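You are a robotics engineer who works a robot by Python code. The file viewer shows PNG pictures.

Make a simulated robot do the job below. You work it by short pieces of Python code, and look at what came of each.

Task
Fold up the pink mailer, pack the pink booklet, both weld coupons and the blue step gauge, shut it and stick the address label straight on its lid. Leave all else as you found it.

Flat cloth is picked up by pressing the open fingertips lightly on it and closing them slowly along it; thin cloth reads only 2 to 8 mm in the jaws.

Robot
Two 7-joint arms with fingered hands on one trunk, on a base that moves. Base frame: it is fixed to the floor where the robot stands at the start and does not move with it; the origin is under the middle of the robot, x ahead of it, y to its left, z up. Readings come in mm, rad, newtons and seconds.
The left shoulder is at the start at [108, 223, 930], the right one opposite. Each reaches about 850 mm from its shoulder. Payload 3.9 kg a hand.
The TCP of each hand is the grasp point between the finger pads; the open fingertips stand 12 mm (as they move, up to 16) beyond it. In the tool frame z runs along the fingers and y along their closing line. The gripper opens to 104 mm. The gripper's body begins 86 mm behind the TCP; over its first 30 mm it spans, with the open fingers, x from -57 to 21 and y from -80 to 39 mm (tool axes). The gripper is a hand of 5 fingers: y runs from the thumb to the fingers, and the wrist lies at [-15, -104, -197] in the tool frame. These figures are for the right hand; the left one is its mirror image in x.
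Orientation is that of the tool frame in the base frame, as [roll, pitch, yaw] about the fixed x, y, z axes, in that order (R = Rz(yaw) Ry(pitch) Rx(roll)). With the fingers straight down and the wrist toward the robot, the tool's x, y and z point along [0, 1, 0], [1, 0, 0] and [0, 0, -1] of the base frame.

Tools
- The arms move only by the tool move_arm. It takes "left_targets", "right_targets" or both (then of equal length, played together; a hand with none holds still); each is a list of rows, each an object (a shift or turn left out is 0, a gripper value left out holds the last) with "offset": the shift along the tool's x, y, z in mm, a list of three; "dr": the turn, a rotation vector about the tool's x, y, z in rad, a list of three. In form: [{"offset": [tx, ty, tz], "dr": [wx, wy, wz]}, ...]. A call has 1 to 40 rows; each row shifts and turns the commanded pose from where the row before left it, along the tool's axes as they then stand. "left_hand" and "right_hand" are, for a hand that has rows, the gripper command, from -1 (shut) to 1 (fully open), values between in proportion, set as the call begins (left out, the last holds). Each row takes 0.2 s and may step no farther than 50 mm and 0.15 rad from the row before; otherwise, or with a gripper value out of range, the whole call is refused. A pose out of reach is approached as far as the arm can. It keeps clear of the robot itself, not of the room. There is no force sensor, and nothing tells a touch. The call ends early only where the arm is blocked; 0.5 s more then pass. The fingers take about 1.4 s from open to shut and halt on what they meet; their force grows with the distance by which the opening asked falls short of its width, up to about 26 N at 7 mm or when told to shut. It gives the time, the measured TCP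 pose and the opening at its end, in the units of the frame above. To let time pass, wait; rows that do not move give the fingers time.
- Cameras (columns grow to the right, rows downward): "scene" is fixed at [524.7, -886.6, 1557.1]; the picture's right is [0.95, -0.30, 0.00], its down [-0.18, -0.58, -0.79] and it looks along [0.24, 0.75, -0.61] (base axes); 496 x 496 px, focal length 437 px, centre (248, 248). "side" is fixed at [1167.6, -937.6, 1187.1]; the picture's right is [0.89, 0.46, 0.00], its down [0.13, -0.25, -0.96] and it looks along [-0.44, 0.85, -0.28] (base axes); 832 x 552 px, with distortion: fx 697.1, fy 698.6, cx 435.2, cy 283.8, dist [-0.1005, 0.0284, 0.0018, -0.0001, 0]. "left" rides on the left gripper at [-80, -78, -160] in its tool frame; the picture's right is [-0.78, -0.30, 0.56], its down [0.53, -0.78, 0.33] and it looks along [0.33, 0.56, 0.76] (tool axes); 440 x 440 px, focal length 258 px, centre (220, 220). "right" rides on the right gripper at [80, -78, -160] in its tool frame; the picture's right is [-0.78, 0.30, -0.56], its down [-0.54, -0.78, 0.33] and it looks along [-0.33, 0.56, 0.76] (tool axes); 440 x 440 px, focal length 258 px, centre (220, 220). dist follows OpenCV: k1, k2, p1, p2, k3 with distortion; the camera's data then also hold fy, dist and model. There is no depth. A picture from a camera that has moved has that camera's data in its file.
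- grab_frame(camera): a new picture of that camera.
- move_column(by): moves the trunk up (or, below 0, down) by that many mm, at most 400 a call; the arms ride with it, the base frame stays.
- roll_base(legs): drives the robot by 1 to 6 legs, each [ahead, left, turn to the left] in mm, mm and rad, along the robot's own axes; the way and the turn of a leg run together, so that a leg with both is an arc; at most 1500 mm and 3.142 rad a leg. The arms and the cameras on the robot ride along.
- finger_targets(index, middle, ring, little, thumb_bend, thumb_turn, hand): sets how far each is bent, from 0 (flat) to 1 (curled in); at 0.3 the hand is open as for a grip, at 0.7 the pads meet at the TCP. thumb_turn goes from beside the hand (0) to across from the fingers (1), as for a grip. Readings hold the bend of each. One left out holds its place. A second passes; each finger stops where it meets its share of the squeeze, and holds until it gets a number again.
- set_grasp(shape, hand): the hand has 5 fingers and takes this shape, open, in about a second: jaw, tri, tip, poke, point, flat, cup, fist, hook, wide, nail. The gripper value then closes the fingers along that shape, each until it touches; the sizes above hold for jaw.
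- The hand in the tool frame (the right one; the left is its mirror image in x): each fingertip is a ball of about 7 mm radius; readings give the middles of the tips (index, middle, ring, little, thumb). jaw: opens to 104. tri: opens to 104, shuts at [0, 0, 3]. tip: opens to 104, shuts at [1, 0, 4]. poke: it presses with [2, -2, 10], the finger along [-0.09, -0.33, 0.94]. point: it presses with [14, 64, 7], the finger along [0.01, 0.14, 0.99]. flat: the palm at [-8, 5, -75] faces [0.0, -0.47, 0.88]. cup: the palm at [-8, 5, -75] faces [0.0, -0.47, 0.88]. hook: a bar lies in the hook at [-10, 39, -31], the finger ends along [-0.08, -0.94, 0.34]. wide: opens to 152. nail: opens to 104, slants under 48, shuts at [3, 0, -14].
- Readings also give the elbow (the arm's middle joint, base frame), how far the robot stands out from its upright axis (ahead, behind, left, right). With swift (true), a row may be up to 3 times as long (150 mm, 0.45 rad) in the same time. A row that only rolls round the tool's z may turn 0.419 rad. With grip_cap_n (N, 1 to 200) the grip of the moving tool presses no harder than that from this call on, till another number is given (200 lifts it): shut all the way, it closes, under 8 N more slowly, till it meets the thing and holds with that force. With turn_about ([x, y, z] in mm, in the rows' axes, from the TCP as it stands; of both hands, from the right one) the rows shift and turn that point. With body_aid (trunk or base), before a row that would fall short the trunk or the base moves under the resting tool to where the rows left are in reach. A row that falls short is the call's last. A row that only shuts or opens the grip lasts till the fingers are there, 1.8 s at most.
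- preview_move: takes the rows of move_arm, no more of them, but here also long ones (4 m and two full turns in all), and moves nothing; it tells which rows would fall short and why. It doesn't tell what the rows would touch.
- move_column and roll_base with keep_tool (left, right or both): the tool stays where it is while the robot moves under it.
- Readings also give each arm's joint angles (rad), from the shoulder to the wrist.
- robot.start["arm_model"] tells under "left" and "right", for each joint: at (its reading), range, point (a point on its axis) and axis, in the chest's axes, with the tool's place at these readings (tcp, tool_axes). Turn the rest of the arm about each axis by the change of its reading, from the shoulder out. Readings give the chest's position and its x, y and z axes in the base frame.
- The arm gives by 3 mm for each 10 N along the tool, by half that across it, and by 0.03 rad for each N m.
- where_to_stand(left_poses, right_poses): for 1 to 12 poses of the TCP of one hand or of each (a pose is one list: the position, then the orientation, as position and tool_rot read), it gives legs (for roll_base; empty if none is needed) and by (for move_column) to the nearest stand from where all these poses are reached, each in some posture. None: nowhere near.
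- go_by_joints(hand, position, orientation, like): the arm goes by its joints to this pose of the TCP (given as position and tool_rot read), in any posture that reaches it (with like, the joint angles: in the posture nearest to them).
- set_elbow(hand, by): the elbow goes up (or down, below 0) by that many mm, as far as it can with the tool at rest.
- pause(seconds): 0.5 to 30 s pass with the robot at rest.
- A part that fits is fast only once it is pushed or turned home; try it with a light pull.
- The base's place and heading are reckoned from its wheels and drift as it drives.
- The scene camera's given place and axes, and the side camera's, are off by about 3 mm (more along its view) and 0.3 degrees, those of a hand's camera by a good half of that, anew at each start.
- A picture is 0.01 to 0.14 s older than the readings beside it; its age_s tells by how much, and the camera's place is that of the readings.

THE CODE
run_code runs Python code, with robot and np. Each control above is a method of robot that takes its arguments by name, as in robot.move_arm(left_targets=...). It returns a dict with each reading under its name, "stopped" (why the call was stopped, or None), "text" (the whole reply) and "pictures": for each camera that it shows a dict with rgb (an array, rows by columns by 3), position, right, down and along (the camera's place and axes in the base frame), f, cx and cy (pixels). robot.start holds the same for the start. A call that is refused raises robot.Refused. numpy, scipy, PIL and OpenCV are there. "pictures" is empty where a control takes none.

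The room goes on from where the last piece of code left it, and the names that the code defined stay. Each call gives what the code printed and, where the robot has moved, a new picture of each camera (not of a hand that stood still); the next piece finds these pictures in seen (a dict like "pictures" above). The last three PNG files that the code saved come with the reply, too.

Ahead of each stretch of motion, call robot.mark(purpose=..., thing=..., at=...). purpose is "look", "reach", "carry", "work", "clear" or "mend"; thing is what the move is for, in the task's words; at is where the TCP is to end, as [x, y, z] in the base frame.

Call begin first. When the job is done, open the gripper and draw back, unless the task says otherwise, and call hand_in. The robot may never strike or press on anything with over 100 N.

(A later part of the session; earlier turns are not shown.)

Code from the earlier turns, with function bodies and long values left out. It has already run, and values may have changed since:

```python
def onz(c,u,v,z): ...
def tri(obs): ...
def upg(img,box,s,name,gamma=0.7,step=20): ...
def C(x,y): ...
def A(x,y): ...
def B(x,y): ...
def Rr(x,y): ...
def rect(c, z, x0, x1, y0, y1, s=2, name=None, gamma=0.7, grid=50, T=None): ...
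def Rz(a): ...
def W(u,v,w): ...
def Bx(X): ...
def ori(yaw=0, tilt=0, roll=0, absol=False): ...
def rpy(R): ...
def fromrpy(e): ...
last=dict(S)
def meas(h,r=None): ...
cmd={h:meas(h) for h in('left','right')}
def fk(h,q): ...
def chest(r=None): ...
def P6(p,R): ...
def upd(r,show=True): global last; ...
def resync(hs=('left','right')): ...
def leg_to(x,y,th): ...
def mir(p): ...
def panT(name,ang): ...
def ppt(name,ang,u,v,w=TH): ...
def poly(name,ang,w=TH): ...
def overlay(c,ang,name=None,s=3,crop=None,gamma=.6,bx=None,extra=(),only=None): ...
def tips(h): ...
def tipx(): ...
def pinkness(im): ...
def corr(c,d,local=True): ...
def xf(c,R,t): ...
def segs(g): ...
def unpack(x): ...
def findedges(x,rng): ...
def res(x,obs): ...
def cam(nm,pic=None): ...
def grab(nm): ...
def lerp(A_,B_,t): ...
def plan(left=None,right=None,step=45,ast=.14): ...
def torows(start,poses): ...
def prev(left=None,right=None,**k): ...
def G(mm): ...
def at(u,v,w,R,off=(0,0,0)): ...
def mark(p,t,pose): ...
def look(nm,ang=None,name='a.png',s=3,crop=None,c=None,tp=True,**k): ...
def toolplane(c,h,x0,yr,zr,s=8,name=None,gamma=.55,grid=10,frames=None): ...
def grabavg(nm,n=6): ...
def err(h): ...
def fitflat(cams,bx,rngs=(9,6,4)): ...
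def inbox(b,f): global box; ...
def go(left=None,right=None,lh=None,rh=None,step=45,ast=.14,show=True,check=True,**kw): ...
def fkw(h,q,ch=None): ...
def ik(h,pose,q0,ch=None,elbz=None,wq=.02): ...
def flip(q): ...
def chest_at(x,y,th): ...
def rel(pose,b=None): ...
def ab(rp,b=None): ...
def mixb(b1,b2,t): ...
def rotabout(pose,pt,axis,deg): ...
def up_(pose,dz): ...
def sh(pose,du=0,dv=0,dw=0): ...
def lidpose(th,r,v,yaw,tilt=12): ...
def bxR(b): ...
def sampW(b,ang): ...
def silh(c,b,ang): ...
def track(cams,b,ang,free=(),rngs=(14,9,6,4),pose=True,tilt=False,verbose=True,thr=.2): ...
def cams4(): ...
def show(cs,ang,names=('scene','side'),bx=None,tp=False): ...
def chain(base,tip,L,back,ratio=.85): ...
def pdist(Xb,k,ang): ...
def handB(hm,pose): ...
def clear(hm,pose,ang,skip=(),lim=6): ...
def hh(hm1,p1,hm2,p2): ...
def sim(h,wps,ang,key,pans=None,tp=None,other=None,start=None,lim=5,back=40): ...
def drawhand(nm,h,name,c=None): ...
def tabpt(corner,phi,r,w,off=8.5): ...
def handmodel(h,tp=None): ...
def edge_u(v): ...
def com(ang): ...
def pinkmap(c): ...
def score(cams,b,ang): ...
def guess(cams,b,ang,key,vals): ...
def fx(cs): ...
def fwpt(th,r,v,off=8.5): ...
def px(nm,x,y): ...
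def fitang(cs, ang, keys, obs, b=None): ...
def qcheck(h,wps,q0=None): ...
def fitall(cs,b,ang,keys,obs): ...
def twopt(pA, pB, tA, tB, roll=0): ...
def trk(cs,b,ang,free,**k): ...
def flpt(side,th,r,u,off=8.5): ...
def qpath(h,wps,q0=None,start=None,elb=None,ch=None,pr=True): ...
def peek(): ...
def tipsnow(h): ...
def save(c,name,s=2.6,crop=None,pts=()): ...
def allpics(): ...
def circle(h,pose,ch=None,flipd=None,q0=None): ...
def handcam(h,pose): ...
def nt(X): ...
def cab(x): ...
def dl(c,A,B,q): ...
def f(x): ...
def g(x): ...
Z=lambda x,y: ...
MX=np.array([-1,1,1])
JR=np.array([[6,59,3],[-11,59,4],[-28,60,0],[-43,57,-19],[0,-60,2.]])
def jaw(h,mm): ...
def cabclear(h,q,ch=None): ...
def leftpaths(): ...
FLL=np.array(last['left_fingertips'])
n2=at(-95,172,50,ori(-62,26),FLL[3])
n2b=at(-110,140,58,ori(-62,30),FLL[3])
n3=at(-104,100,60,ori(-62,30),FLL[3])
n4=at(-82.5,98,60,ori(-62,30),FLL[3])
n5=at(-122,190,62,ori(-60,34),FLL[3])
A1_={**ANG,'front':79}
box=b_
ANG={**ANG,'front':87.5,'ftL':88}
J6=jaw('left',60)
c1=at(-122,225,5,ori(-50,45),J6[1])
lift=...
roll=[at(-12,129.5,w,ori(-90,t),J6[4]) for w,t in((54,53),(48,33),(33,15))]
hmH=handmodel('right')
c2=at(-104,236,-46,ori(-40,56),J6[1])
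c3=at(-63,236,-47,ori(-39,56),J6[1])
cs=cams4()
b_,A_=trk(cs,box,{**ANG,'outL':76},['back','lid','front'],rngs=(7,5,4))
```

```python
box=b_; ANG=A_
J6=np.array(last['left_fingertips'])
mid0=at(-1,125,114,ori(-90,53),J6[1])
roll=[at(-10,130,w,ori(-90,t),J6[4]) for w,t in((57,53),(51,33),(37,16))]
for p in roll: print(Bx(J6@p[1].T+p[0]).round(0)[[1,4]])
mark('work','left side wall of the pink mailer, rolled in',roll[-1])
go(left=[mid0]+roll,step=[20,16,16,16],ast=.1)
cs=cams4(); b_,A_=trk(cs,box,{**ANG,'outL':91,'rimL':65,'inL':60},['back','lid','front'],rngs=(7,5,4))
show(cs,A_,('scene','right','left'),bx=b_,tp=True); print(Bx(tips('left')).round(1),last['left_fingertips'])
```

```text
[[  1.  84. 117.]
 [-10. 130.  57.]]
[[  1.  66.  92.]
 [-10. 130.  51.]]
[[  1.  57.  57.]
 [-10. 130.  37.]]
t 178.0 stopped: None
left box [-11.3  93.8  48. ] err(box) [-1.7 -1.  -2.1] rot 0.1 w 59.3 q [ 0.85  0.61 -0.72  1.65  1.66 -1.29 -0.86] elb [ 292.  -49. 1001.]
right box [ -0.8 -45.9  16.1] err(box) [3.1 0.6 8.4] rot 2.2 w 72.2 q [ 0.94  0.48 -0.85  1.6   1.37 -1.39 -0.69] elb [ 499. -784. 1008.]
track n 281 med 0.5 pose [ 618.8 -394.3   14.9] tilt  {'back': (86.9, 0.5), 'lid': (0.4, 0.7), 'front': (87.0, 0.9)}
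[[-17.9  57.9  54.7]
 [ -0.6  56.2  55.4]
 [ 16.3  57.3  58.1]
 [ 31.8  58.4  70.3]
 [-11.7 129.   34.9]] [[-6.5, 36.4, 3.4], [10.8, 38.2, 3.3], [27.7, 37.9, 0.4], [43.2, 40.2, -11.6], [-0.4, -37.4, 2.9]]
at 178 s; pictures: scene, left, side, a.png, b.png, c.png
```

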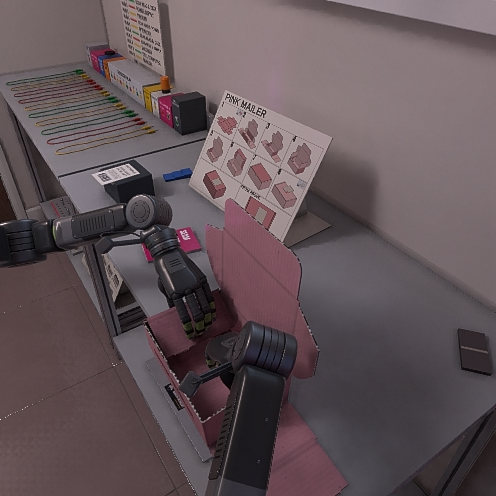

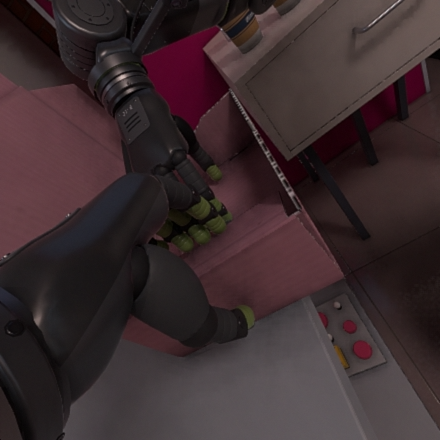

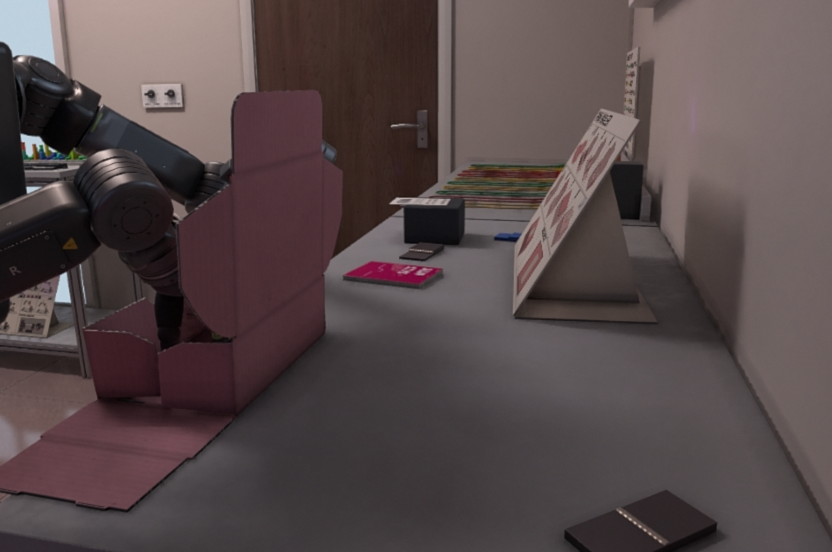

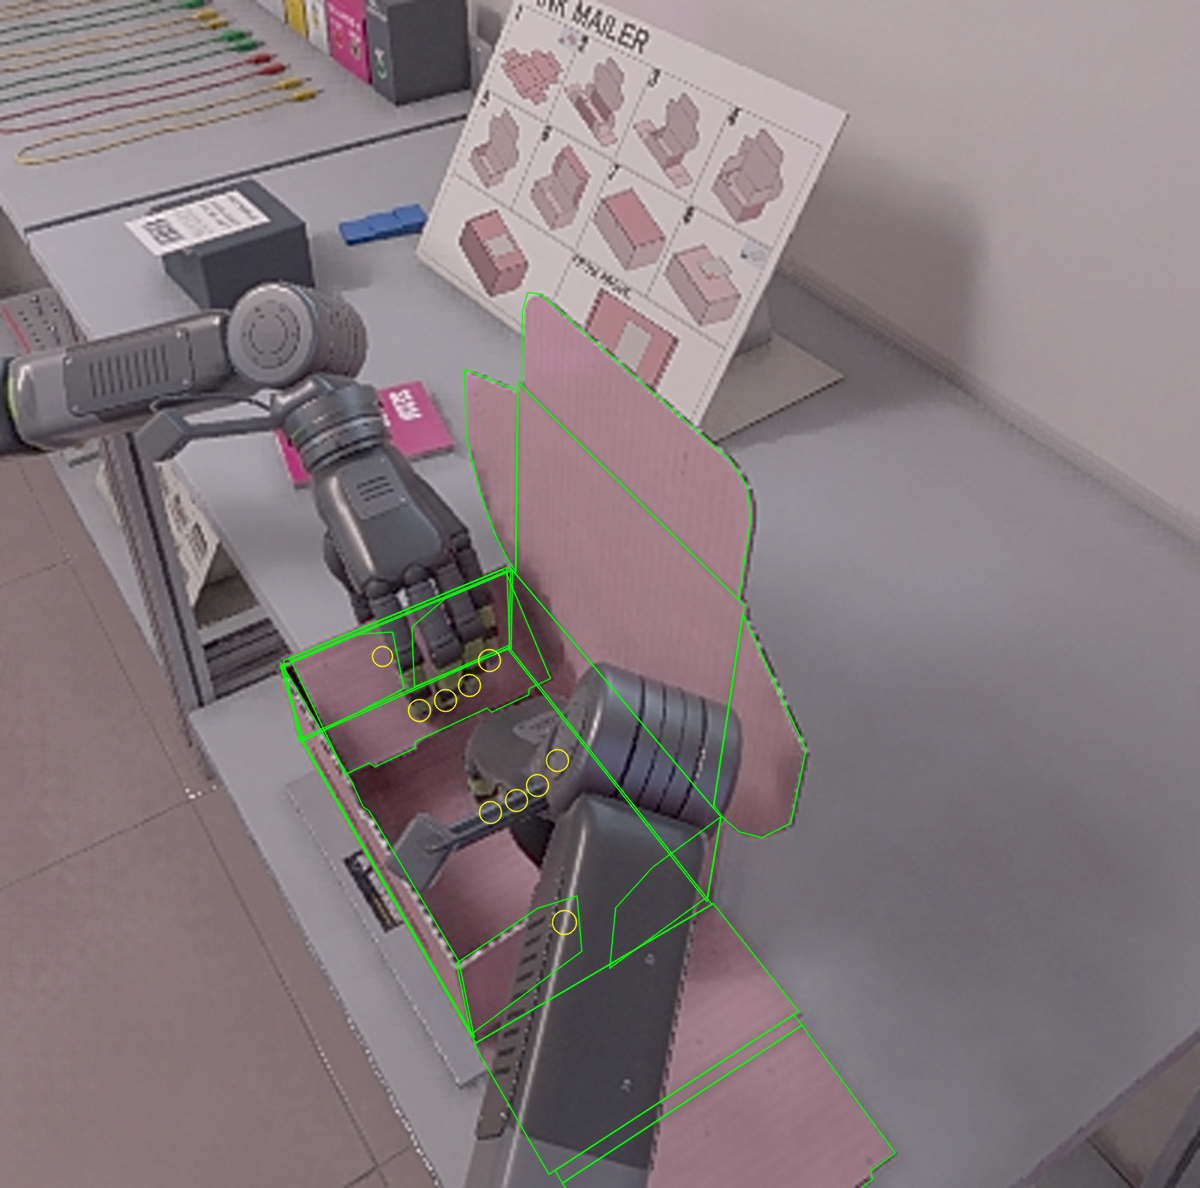

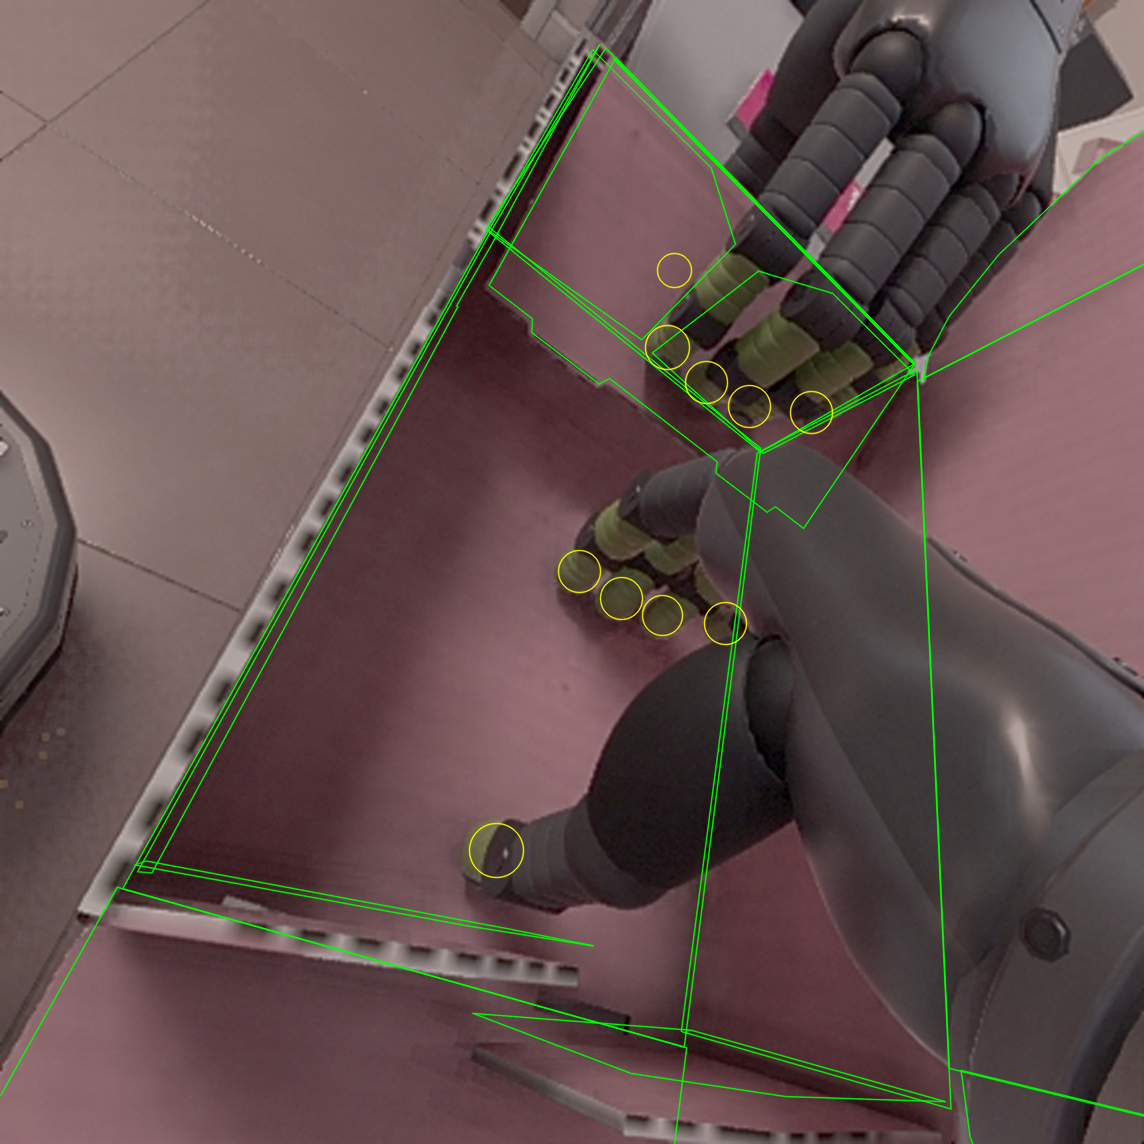

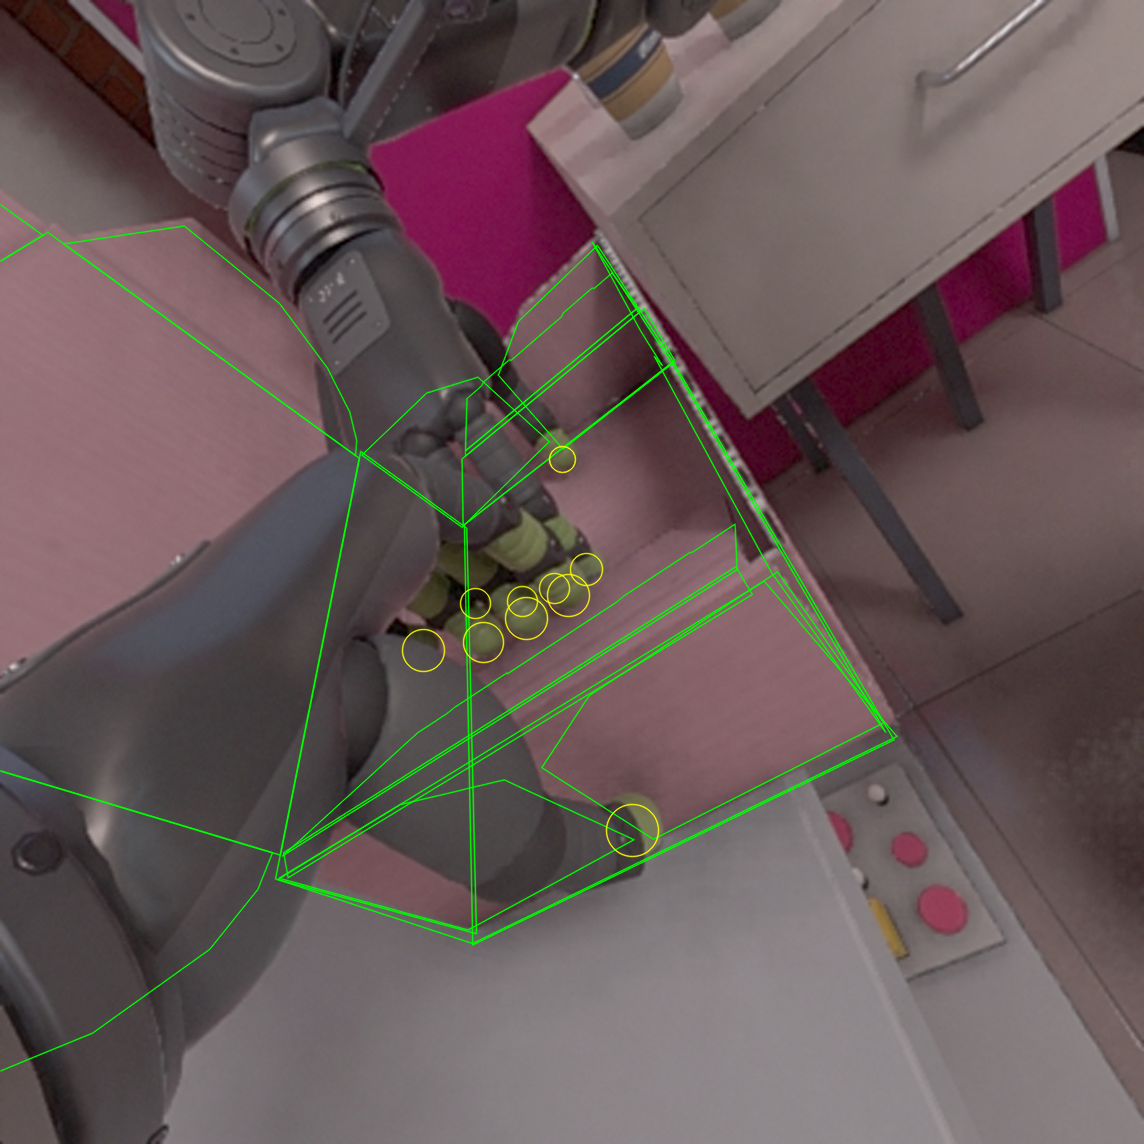

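```python
box=b_
J1=jaw('left',9)
pf=at(-10,131,33,ori(-90,6),J1[4])
print(Bx(J1@pf[1].T+pf[0]).round(1))
mark('work','left side wall of the pink mailer, locked',pf)
go(left=[lerp(cmd['left'],pf,.36),lerp(cmd['left'],pf,.7),pf,pf,pf],lh=-1,step=45)
cs=cams4(); b_,A_=trk(cs,box,{**ANG,'outL':90,'rimL':90,'inL':90},['back','lid','front'],rngs=(7,5,4))
show(cs,A_,('scene','right','left'),bx=b_,tp=True); print(Bx(tips('left')).round(1),last['left_fingertips'])
overlay(cs['right'],None,'c.png',5,(150,0,380,230),gamma=.5)
```

```text
[[-16.  107.   34.5]
 [  1.  107.   34.4]
 [ 17.1 106.4  38.5]
 [ 32.1 106.2  51.2]
 [-10.  131.   33. ]]
t 179.5 stopped: None
left box [-11.9 118.6  37. ] err(box) [-1.9 -0.4 -1.5] rot 0.3 w 49.8 q [ 0.91  0.63 -0.78  1.66  1.57 -1.37 -0.8 ] elb [ 294.  -43. 1016.]
right box [ -0.2 -46.5  15.8] err(box) [3.6 0.6 8.1] rot 2.2 w 72.0 q [ 0.94  0.48 -0.85  1.6   1.37 -1.39 -0.69] elb [ 499. -781. 1008.]
track n 270 med 0.51 pose [ 618.9 -394.8   14.9] tilt  {'back': (86.7, 0.5), 'lid': (0.8, 0.7), 'front': (87.2, 0.8)}
[[-17.5  79.7  36.5]
 [ -1.2  80.2  37.6]
 [ 14.6  82.   40.4]
 [ 30.4  89.4  51.8]
 [-11.6 142.1  32.3]] [[-5.5, 38.6, 4.4], [10.8, 38.2, 3.3], [26.6, 36.6, 0.3], [42.4, 30.3, -11.8], [0.2, -23.9, 2.3]]
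at 182 s; pictures: scene, left, side, a.png, b.png, c.png
```

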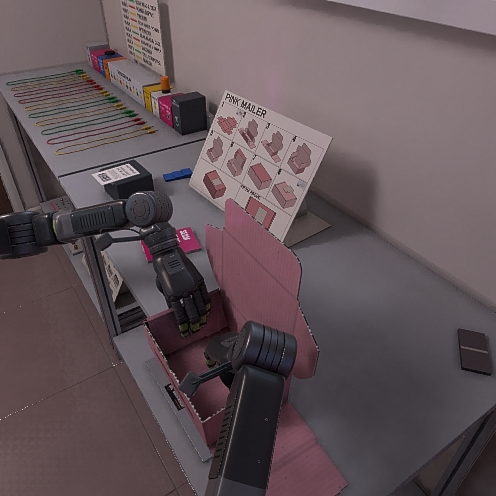

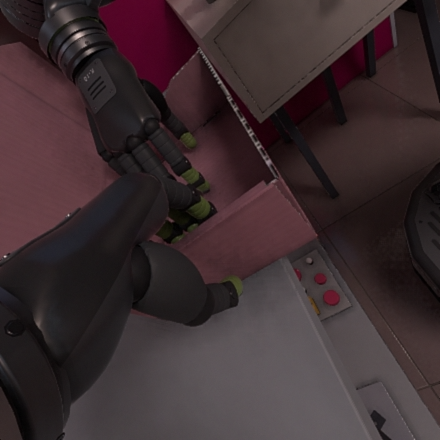

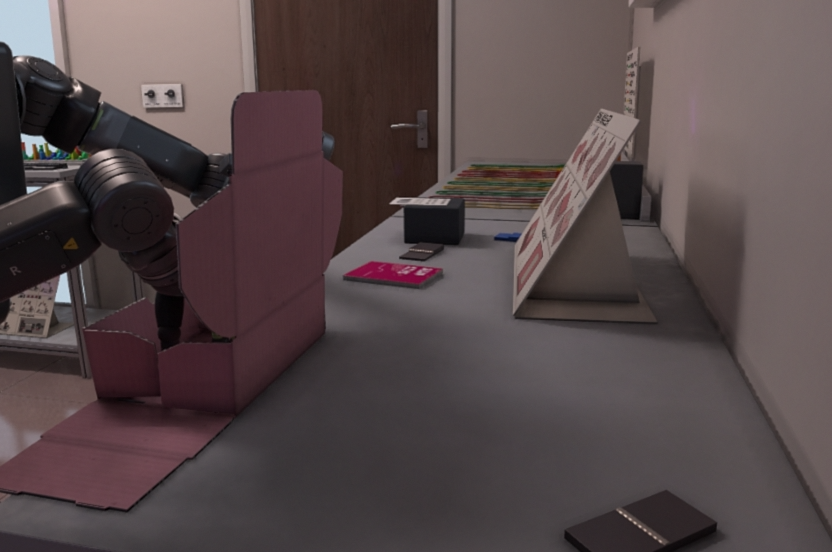

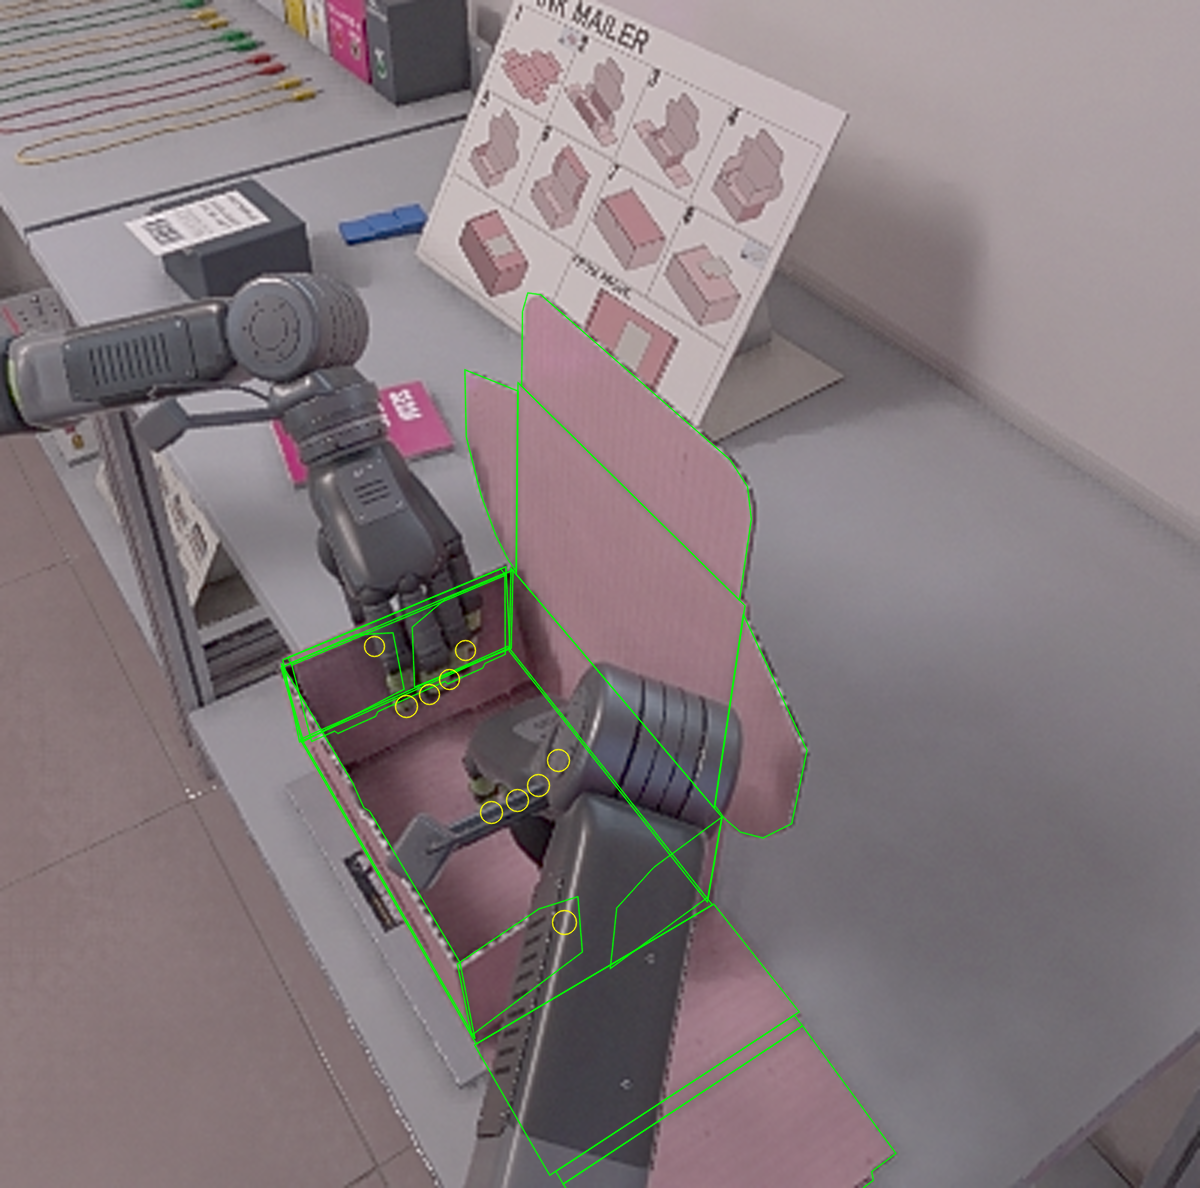

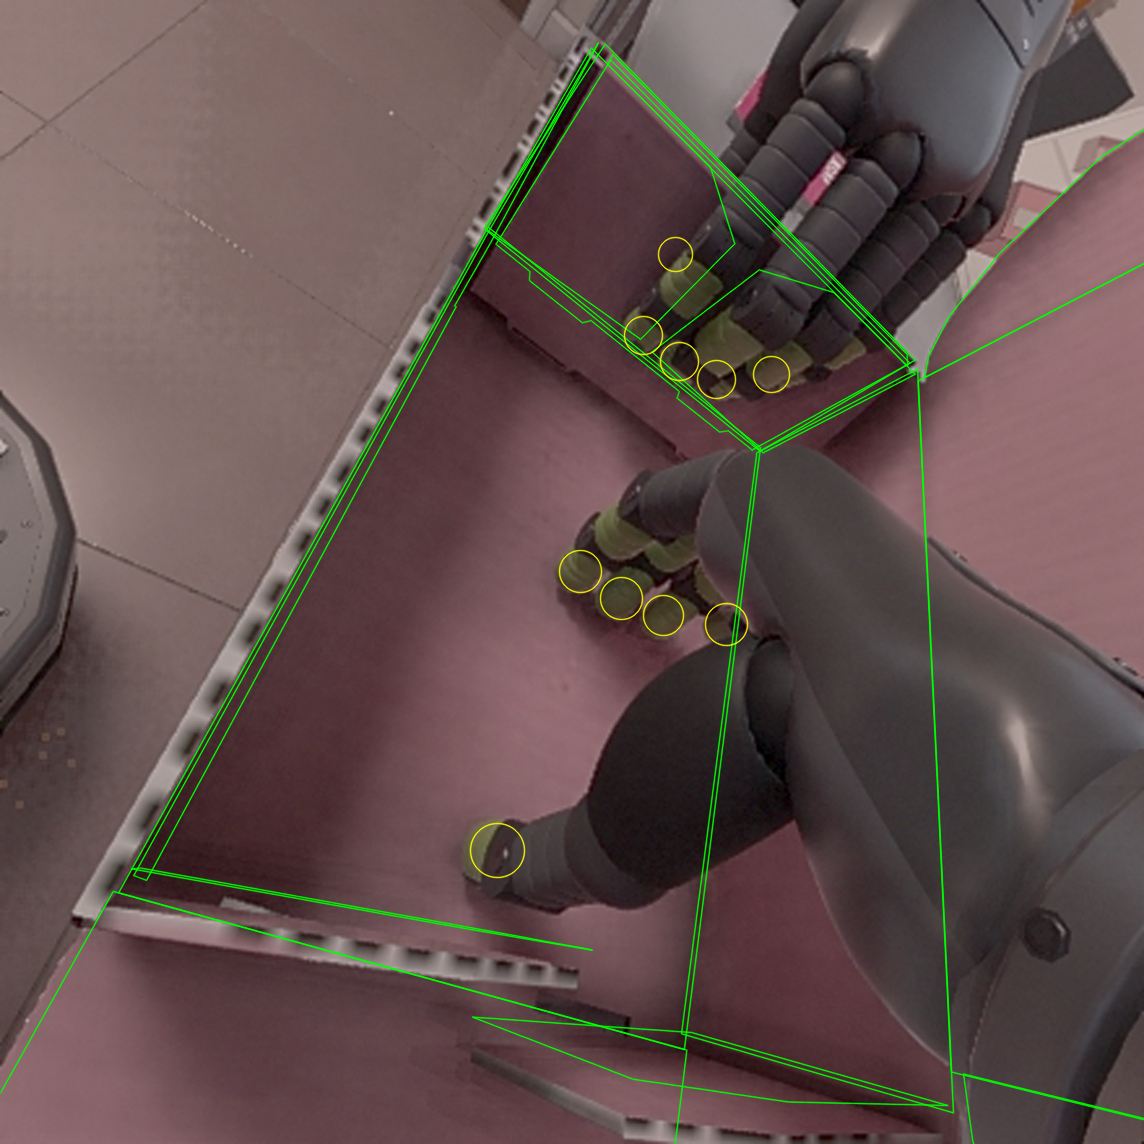

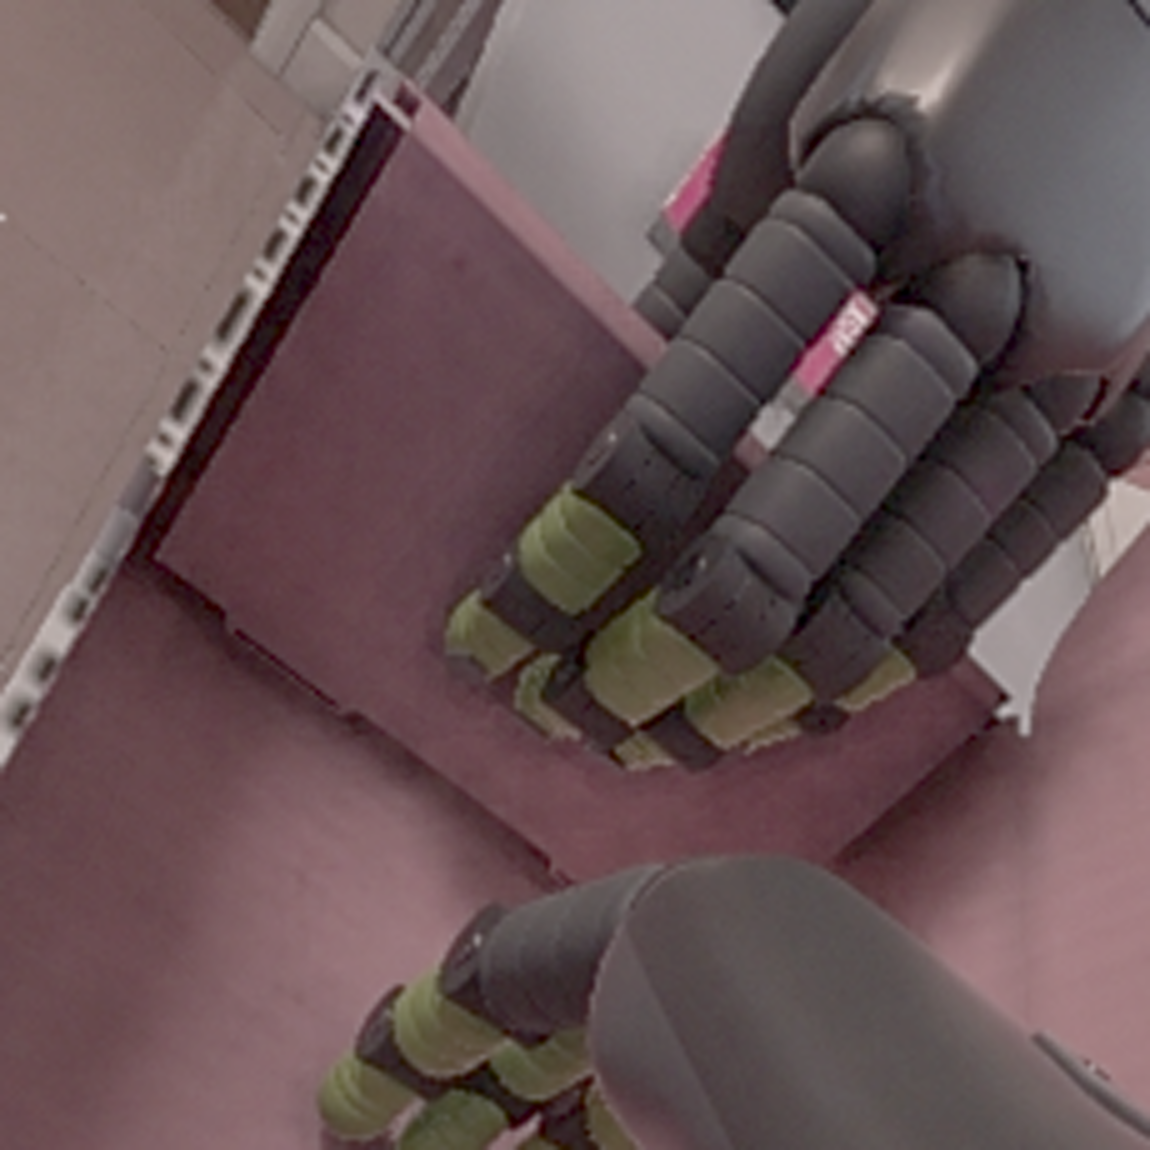

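```python
print(tipsnow('left').round(0)); c=grab('left'); overlay(c,{**A_,'outL':90,'rimL':80,'inL':72},'a.png',2.6,None,bx=b_,only=('outL','rimL','inL','front','base'))
overlay(cs['right'],{**A_,'outL':90,'rimL':80,'inL':72},'b.png',5,(150,0,380,230),gamma=.5,bx=b_,only=('outL','rimL','inL','front','base'))
```

```text
[[ -8.  28.   6.]
 [  9.  29.   5.]
 [ 25.  29.   2.]
 [ 40.  31. -10.]
 [ -3.  -3.   1.]]
at 182 s; pictures: scene, left, side, a.png, b.png
```

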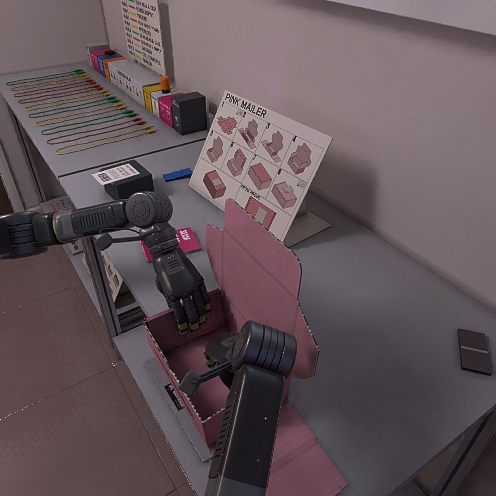

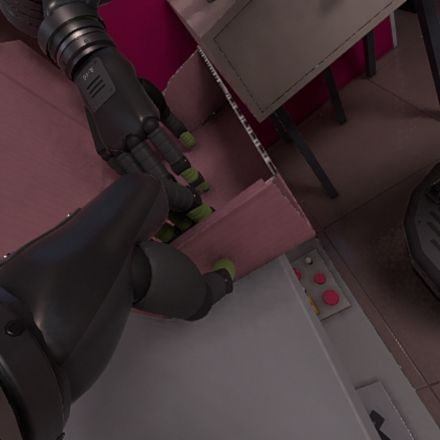

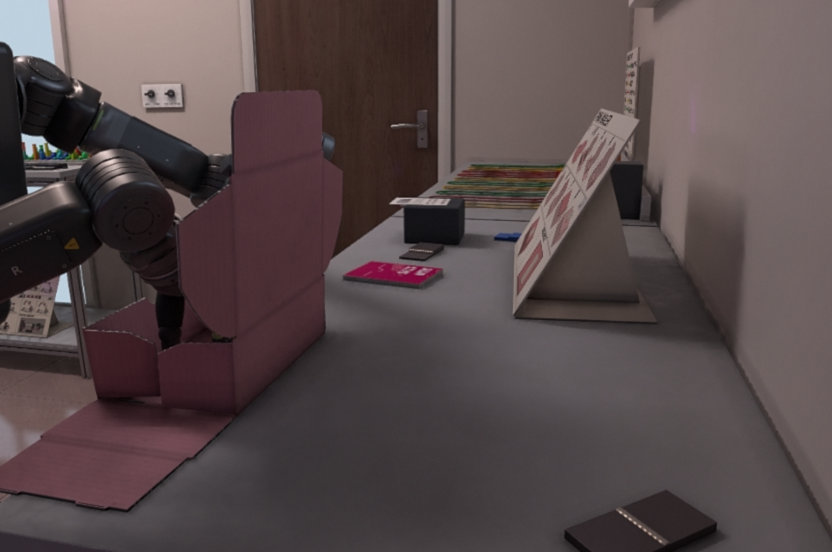

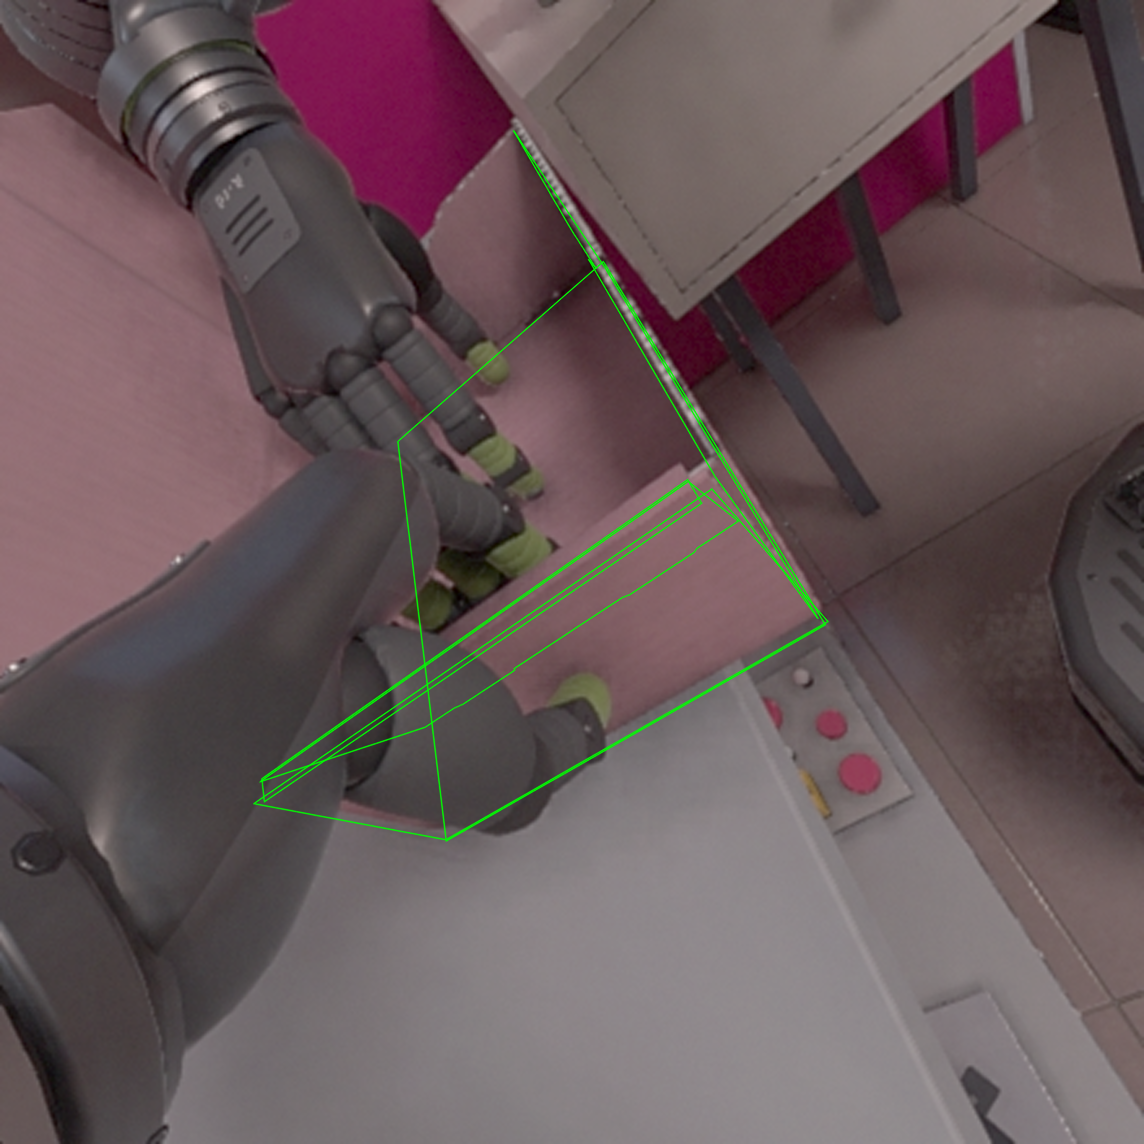

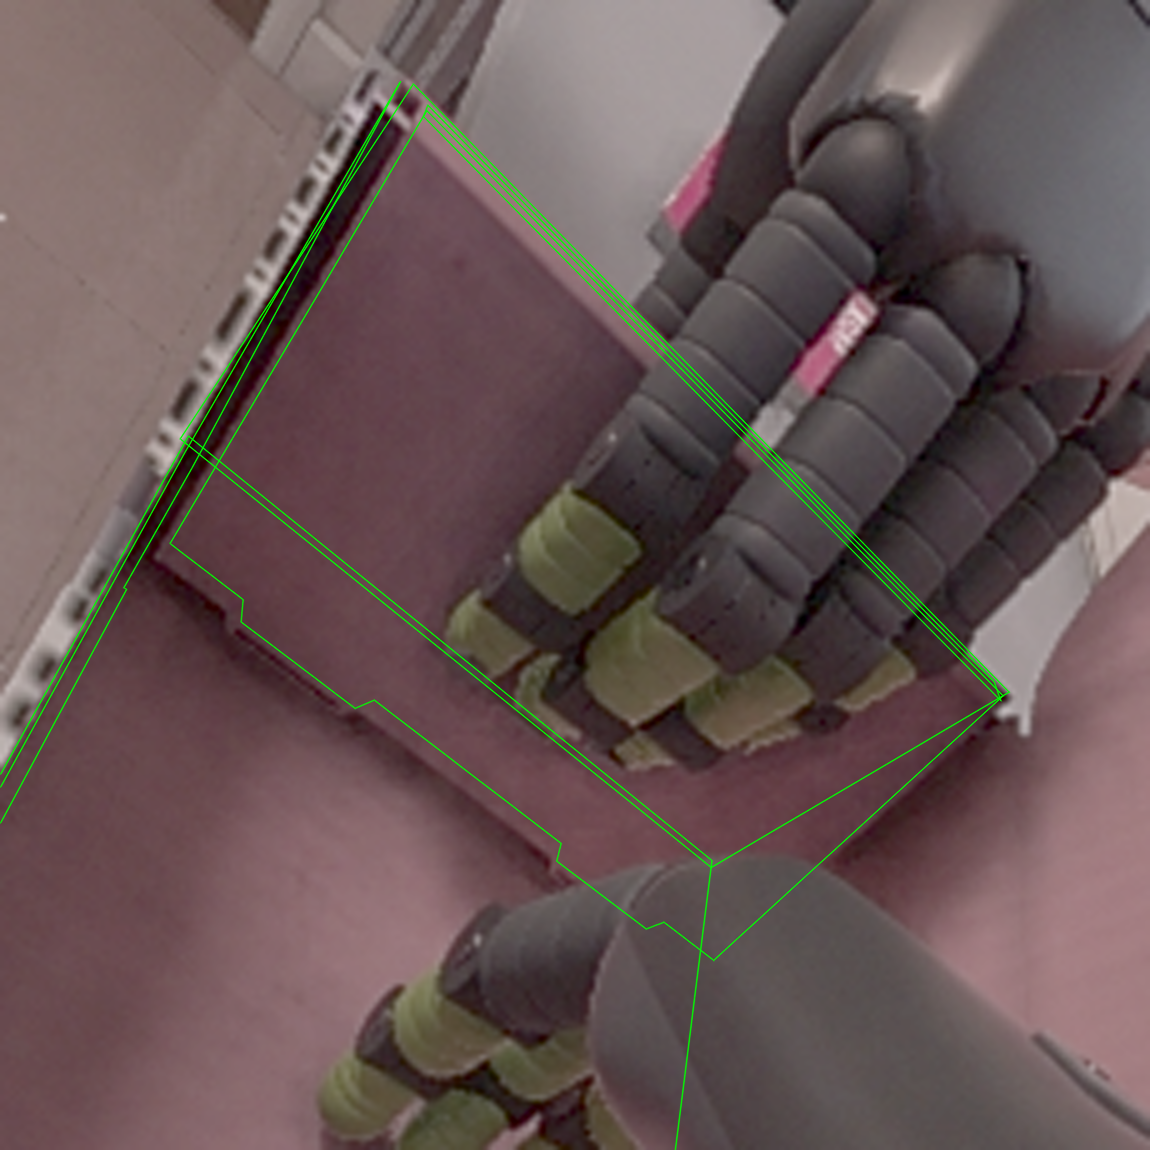

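```python
upd(robot.pause(seconds=1.0)); print(last['left_fingertips'],last['left_bend'])
cs=cams4(); b_,A_=trk(cs,box,{**ANG,'outL':90,'rimL':90,'inL':80},['back','lid','front'],rngs=(7,5,4)); box=b_
print(Bx(tips('left')).round(1))
overlay(cs['right'],{**A_,'outL':90,'rimL':90,'inL':90},'a.png',5,(150,0,380,230),gamma=.5,bx=b_,only=('outL','rimL','inL','front','base'))
overlay(cs['right'],None,'b.png',5,(150,0,380,230),gamma=.5)
overlay(cs['scene'],{**A_,'outL':90,'rimL':90,'inL':90},'c.png',7,(120,260,260,400),gamma=.5,only=('outL','front','base'))
```

```text
t 183.2 stopped: None
left box [-11.9 119.6  36.5] err(box) [-1.9  0.6 -2. ] rot 0.2 w 29.0 q [ 0.91  0.63 -0.78  1.66  1.57 -1.37 -0.8 ] elb [ 294.  -42. 1015.]
right box [ -0.9 -46.6  14.7] err(box) [2.9 0.5 7. ] rot 2.1 w 72.0 q [ 0.94  0.48 -0.85  1.6   1.37 -1.39 -0.69] elb [ 500. -780. 1007.]
[[-5.9, 28.8, 4.5], [11.4, 29.9, 2.8], [26.9, 29.5, 0.2], [41.3, 26.9, -11.6], [-0.6, -3.1, -1.2]] [0.53, 0.53, 0.53, 0.56, 0.77, 1.0]
track n 269 med 0.48 pose [ 618.8 -394.6   14.9] tilt  {'back': (86.8, 0.5), 'lid': (0.7, 0.6), 'front': (87.1, 0.8)}
[[-17.8  90.8  35. ]
 [ -0.5  89.8  36.8]
 [ 15.   90.4  39.3]
 [ 29.4  94.1  50.8]
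 [-12.3 123.1  37.4]]
at 183 s; pictures: scene, side, a.png, b.png, c.png
```

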